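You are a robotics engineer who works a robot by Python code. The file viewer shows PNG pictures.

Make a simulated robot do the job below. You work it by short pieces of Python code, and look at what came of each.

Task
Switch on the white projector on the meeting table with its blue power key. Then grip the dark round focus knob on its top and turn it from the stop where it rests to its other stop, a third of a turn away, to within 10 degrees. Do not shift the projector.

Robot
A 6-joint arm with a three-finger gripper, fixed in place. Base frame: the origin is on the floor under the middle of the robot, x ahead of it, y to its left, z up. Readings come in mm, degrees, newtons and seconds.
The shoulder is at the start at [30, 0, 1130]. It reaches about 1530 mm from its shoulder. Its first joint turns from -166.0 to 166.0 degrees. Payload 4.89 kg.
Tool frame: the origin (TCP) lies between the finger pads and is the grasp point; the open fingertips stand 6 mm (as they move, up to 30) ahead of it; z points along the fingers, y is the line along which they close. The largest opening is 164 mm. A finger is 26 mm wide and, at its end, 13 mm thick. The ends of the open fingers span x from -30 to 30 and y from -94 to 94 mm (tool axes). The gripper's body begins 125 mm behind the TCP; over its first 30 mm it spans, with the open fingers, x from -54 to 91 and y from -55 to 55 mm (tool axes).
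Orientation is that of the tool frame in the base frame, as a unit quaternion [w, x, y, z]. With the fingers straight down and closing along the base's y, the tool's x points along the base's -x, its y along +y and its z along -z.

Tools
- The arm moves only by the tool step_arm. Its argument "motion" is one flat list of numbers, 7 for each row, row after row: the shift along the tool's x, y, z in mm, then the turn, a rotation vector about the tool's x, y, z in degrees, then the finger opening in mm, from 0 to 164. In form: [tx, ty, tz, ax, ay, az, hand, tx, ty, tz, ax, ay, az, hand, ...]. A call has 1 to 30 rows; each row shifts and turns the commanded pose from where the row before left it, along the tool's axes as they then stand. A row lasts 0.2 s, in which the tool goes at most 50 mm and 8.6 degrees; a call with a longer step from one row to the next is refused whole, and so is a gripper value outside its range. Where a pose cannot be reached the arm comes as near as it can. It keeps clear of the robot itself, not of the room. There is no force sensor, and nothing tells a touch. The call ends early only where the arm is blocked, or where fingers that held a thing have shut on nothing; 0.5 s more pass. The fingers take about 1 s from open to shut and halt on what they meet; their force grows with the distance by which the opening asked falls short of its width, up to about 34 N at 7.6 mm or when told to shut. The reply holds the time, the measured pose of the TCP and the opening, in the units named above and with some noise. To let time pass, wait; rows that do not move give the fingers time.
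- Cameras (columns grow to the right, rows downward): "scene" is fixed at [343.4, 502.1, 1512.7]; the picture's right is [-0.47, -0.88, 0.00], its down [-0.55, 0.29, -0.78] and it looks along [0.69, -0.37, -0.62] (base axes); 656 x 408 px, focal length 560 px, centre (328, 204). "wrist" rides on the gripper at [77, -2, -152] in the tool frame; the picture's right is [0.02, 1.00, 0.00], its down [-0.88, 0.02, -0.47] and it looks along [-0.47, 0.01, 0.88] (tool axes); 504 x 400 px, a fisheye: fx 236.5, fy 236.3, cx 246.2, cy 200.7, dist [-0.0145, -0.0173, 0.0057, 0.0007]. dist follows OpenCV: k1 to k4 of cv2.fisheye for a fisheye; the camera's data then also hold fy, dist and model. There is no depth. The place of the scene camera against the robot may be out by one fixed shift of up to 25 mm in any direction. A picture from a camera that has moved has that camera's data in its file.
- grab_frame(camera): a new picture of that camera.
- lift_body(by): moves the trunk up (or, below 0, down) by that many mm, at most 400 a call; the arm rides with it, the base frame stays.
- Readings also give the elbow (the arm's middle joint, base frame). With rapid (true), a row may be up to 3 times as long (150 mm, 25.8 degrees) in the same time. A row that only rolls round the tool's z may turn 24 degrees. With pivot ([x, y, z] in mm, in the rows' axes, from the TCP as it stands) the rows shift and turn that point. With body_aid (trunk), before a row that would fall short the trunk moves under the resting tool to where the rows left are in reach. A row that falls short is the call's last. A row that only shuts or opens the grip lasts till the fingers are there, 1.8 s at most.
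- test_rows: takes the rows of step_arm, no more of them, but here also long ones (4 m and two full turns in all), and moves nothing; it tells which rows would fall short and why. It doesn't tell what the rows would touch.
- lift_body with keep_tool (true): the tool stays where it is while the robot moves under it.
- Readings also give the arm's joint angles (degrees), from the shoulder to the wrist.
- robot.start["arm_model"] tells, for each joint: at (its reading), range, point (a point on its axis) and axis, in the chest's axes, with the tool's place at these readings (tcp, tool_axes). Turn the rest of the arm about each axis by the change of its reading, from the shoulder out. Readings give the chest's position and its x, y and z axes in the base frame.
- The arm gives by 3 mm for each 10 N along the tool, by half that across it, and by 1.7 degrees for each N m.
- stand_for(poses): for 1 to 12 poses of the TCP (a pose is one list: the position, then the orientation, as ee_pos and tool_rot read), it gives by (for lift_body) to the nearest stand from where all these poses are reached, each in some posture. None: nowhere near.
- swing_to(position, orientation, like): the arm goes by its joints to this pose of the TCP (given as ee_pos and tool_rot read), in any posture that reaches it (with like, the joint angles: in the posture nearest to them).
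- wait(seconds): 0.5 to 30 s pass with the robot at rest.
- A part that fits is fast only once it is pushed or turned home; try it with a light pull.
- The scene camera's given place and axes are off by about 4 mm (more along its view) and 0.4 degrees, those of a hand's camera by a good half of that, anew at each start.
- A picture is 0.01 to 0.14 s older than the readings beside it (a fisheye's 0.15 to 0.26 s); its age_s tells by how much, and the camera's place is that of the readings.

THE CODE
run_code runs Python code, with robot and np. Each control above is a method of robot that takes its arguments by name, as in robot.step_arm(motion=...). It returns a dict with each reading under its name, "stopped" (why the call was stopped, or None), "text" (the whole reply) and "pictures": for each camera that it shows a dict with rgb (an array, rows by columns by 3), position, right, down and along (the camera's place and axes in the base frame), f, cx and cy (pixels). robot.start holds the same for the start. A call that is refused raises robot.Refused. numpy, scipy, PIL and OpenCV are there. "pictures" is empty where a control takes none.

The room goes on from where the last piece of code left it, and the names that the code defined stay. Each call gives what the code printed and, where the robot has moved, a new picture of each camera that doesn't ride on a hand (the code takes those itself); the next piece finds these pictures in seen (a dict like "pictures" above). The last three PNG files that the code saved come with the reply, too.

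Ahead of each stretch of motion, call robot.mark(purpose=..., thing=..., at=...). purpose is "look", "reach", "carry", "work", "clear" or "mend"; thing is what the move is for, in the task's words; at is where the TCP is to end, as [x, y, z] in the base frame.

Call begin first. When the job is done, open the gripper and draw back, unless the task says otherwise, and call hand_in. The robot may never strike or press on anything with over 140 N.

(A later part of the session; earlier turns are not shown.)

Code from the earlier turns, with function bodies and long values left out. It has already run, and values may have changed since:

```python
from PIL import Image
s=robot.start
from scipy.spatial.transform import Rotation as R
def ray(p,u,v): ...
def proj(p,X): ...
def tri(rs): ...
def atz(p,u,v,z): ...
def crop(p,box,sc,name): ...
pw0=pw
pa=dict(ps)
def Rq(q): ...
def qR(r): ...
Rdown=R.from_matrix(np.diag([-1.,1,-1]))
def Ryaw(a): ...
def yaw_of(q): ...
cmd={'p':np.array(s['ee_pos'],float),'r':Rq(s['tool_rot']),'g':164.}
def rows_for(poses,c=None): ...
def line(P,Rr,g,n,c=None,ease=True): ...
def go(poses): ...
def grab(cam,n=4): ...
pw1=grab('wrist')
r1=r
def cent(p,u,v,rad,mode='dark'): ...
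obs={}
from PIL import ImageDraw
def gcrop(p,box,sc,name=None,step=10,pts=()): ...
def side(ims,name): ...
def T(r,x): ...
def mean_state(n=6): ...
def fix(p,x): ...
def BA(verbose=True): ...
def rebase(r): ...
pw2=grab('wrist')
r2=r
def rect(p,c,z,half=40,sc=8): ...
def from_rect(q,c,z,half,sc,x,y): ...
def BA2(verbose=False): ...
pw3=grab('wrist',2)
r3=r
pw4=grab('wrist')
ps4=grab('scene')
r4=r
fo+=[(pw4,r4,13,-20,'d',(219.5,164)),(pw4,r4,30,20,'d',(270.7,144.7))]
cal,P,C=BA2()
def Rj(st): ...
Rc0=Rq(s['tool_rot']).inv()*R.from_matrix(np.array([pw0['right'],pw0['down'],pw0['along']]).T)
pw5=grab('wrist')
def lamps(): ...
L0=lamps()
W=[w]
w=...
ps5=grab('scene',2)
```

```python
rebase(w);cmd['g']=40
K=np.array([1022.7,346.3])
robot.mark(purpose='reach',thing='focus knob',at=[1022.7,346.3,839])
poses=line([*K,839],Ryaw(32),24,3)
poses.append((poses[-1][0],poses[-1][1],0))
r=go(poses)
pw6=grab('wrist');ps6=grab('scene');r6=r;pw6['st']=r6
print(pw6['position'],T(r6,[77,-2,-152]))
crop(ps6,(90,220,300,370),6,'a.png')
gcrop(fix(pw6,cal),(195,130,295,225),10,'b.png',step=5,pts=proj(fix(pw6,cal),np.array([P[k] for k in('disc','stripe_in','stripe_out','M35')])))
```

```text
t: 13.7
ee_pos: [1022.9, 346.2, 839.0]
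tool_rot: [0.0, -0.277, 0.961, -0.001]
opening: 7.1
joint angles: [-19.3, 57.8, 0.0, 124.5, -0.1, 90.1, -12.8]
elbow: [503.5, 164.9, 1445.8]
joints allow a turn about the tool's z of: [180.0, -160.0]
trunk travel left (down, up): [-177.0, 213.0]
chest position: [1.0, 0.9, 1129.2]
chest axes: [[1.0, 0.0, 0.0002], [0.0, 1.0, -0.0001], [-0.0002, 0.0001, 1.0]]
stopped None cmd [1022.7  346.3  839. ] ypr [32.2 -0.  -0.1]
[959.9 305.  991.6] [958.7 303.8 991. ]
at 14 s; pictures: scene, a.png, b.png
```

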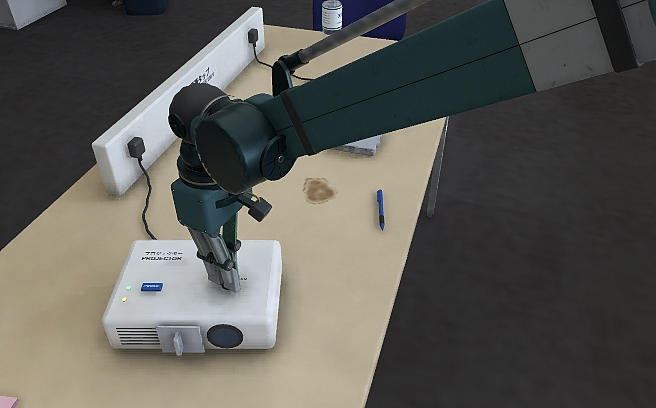

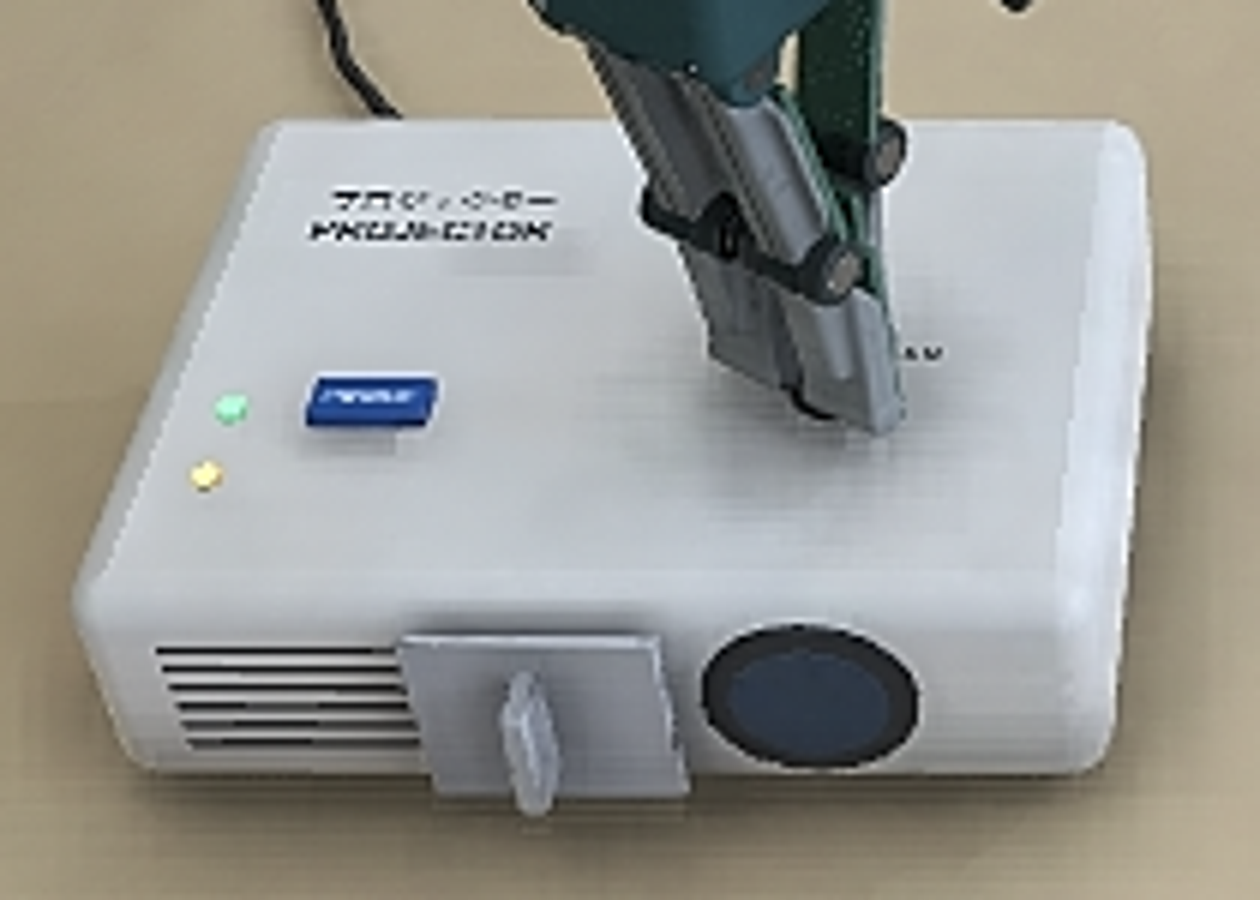

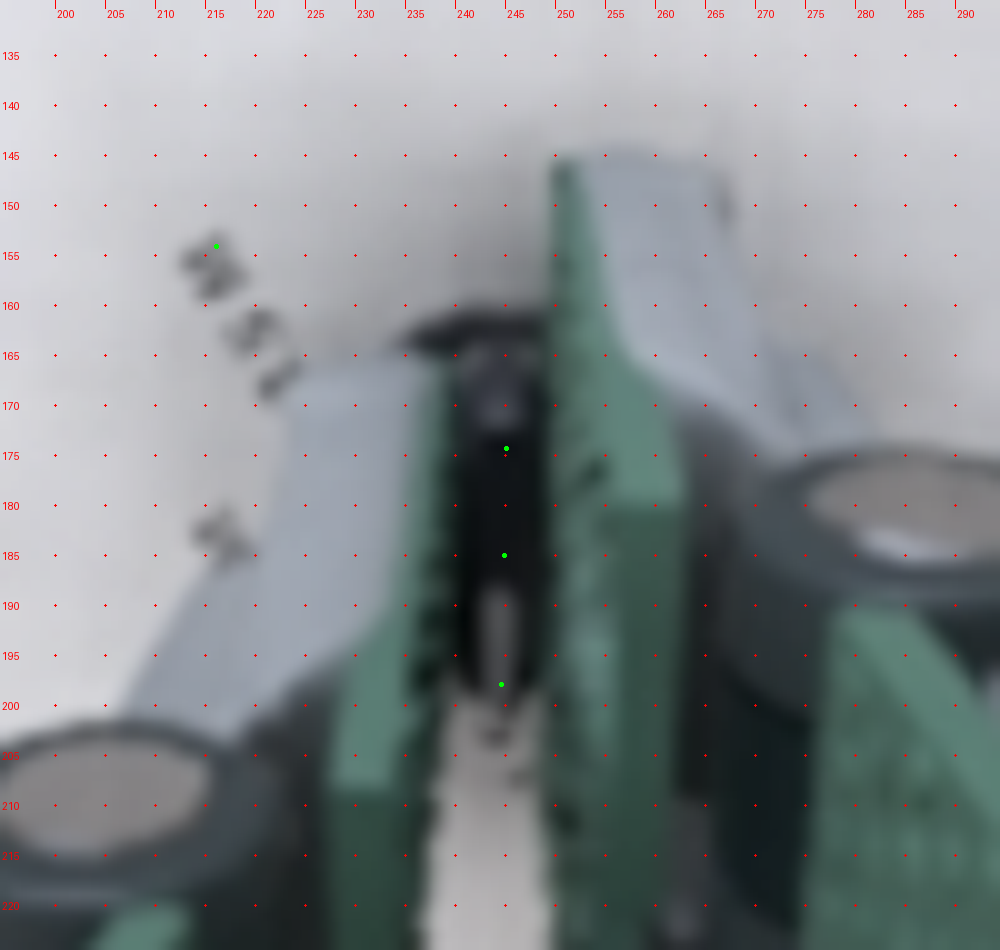

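```python
robot.mark(purpose='work',thing='focus knob',at=[1022.7,346.3,839])
def roll(steps):
    m=[]
    for a in steps: m+=[0,0,0,0,0,float(a),0]
    r=robot.step_arm(motion=m);cmd['r']=cmd['r']*R.from_euler('z',sum(steps),degrees=True)
    print(r['t'],r['ee_pos'],yaw_of(r['tool_rot']),r['opening'],r['stopped']);return r
k0=np.array(cent(pa,151,286,15,'blue'))
r=roll([4,8,8])
q=robot.grab_frame(camera='scene')['pictures']['scene']
dk=np.array(cent(q,151,286,15,'blue'))-k0;print('key shift px',dk)
if np.abs(dk).max()<1 and r['opening']<9 and not r['stopped']:
    r=roll([6,10,12,12,12,12,12,10,7,4,3])
pw7=grab('wrist');ps7=grab('scene');r7=r;pw7['st']=r7
print(np.array(cent(ps7,151,286,15,'blue'))-k0)
crop(ps7,(90,220,300,370),6,'a.png')
crop(pw7,(0,0,504,400),2,'w.png')
gcrop(fix(pw7,cal),(195,130,295,225),10,'b.png',step=5)
```

```text
14.7 [1023.5, 346.0, 838.8] [12.1  0.2  0.1] 7.1 None
key shift px [-0.1  0. ]
17.1 [1022.8, 344.2, 839.8] [-87.9   0.5  -0.2] 7.1 None
[-0.1  0. ]
at 17 s; pictures: scene, a.png, w.png, b.png
```

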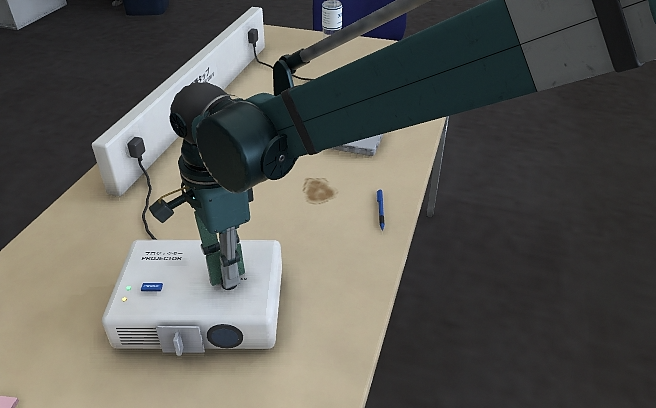

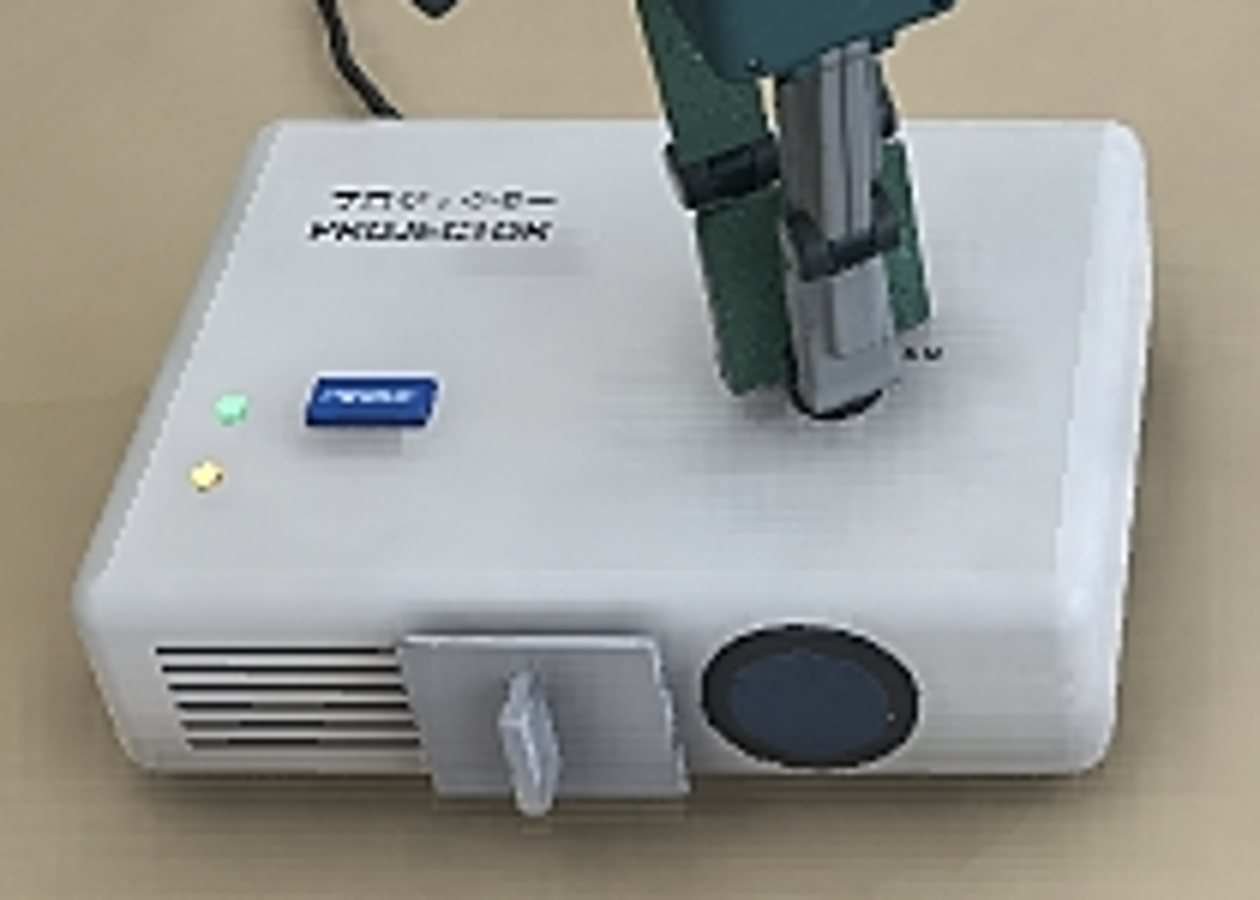

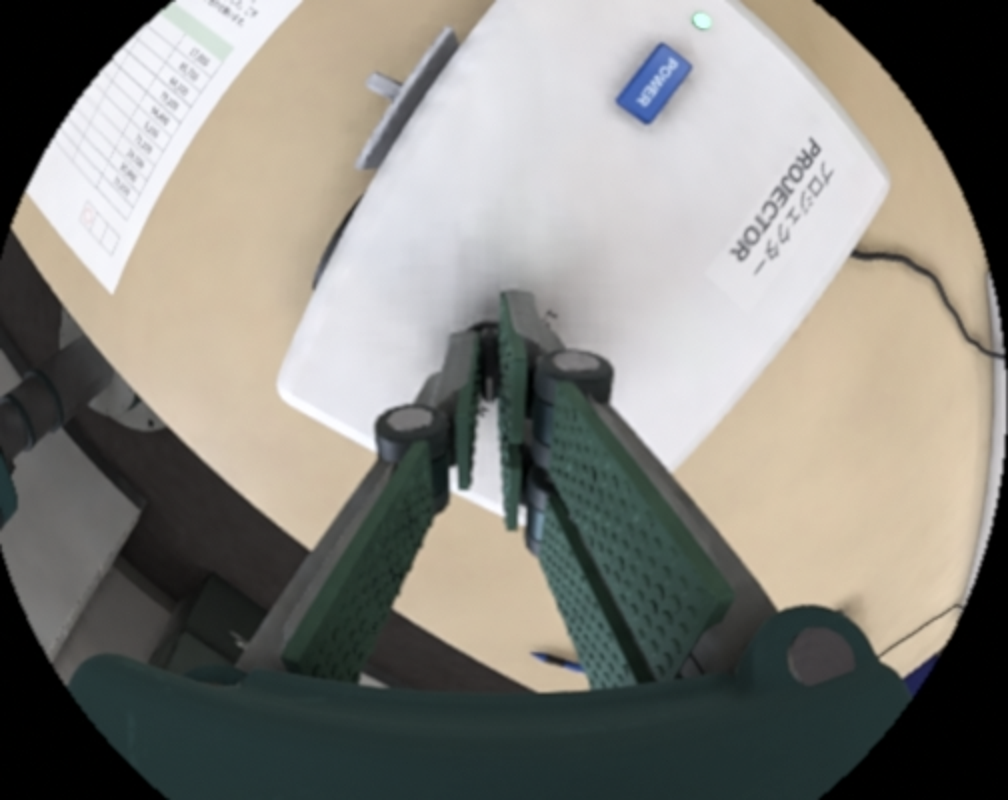

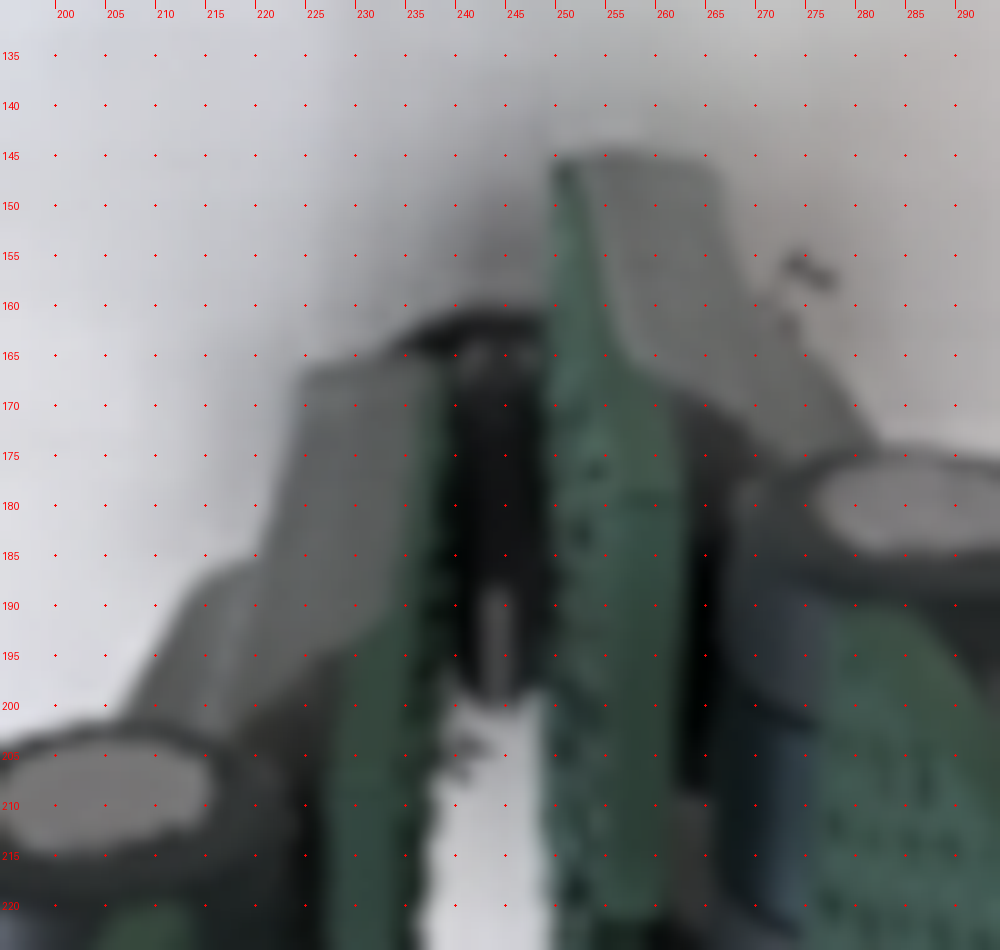

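```python
robot.mark(purpose='clear',thing='focus knob',at=[1022.7,346.3,969])
m=[0,0,0,0,0,0,32, 0,0,-12,0,0,0,42, 0,0,-28,0,0,0,56, 0,0,-40,0,0,0,70, 0,0,-34,0,0,0,80, 0,0,-16,0,0,0,80]
r=robot.step_arm(motion=m);print(r['text'])
pw8=grab('wrist');ps8=grab('scene',8)
print('key shift px',np.array(cent(ps8,151,286,15,'blue'))-k0, lamps().ravel())
crop(ps8,(90,220,300,370),6,'a.png')
ims=[]
for q in (pw5,pw8):
    a=rect(fix(q,cal),K,823.7,35,10);ims.append(Image.fromarray(a))
for im,ang in zip(ims,(32,-88)):
    d=ImageDraw.Draw(im);c,s_=np.cos(np.radians(ang)),np.sin(np.radians(ang))
    d.line([350-300*c,350+300*s_,350+300*c,350-300*s_],fill=(255,0,0))
side(ims,'b.png')
crop(pw8,(0,0,504,400),2,'w.png')
```

```text
t: 19.4
ee_pos: [1024.0, 347.3, 968.3]
tool_rot: [0.0, 0.694, 0.72, -0.003]
opening: 79.9
joint angles: [-19.3, 51.1, 0.0, 115.7, -0.1, 90.3, 107.3]
elbow: [464.5, 150.8, 1502.0]
joints allow a turn about the tool's z of: [60.0, -280.0]
trunk travel left (down, up): [-177.0, 213.0]
chest position: [1.2, 0.8, 1129.2]
chest axes: [[1.0, 0.0, 0.0], [0.0, 1.0, 0.0], [0.0, 0.0, 1.0]]
key shift px [-0.1  0. ] [171.2 240.4 208.1 246.9 244.4 186.9  45.5  54.9  67.3]
at 19 s; pictures: scene, a.png, b.png, w.png
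```

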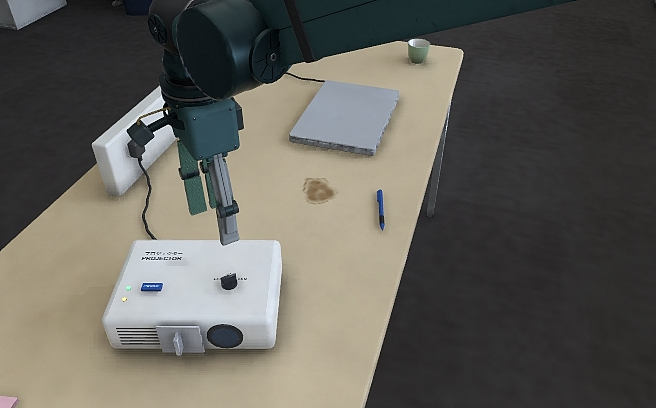

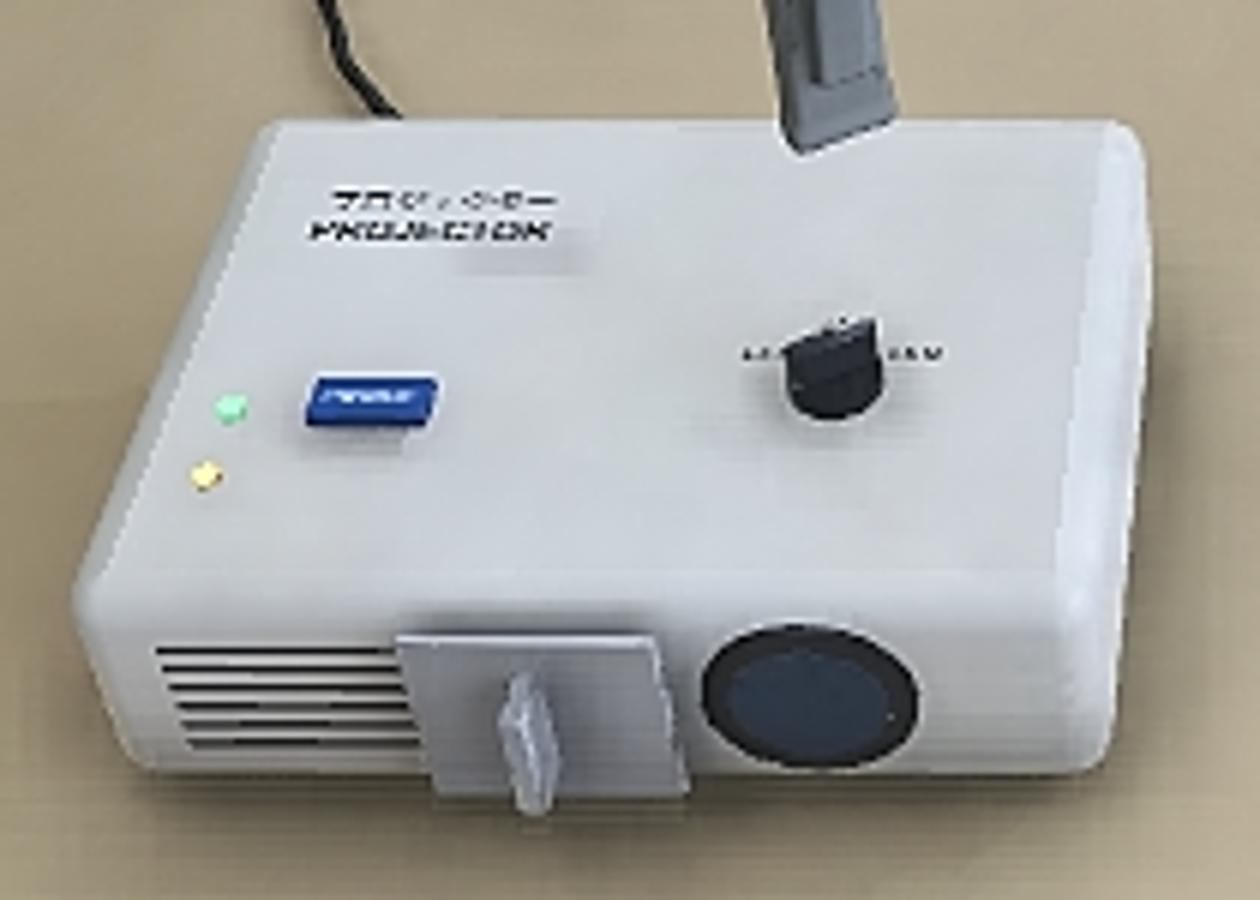

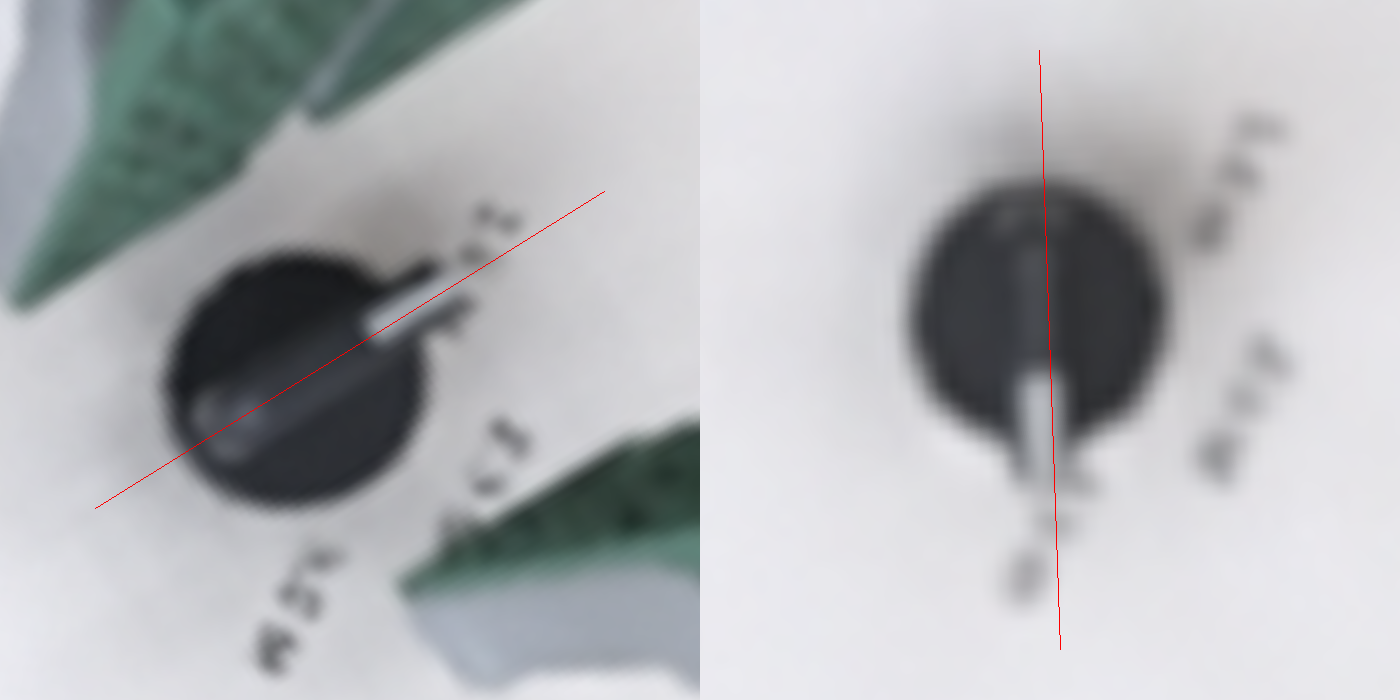

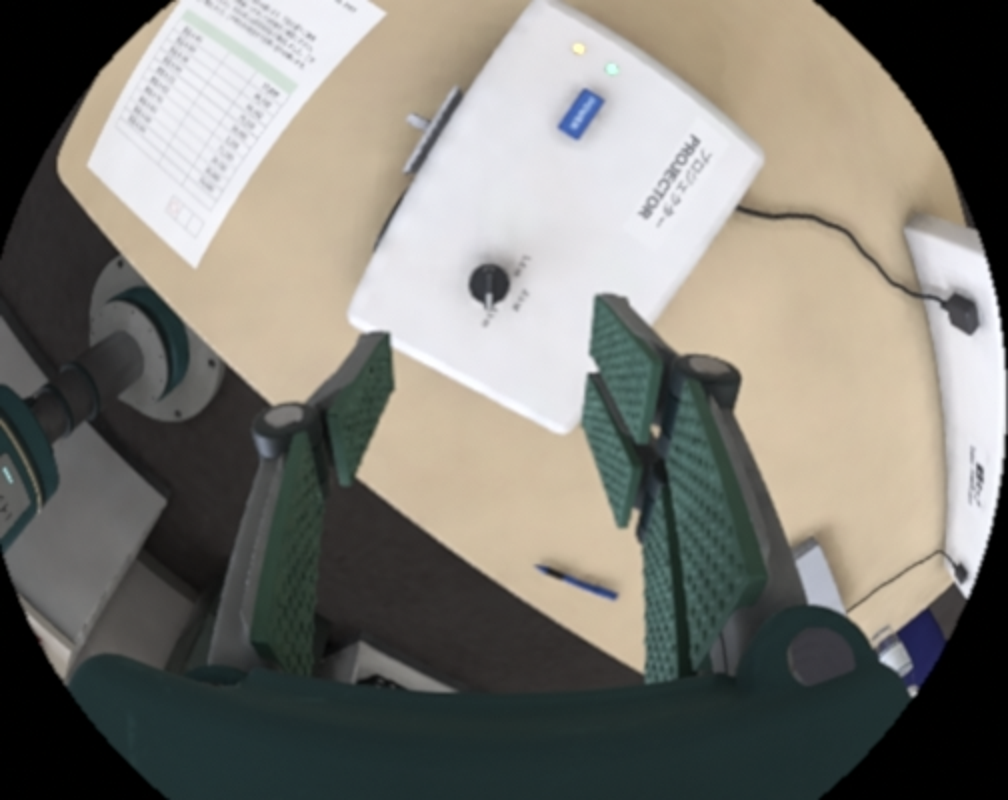

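Request:
hand_in()

```text
Handed in.
```

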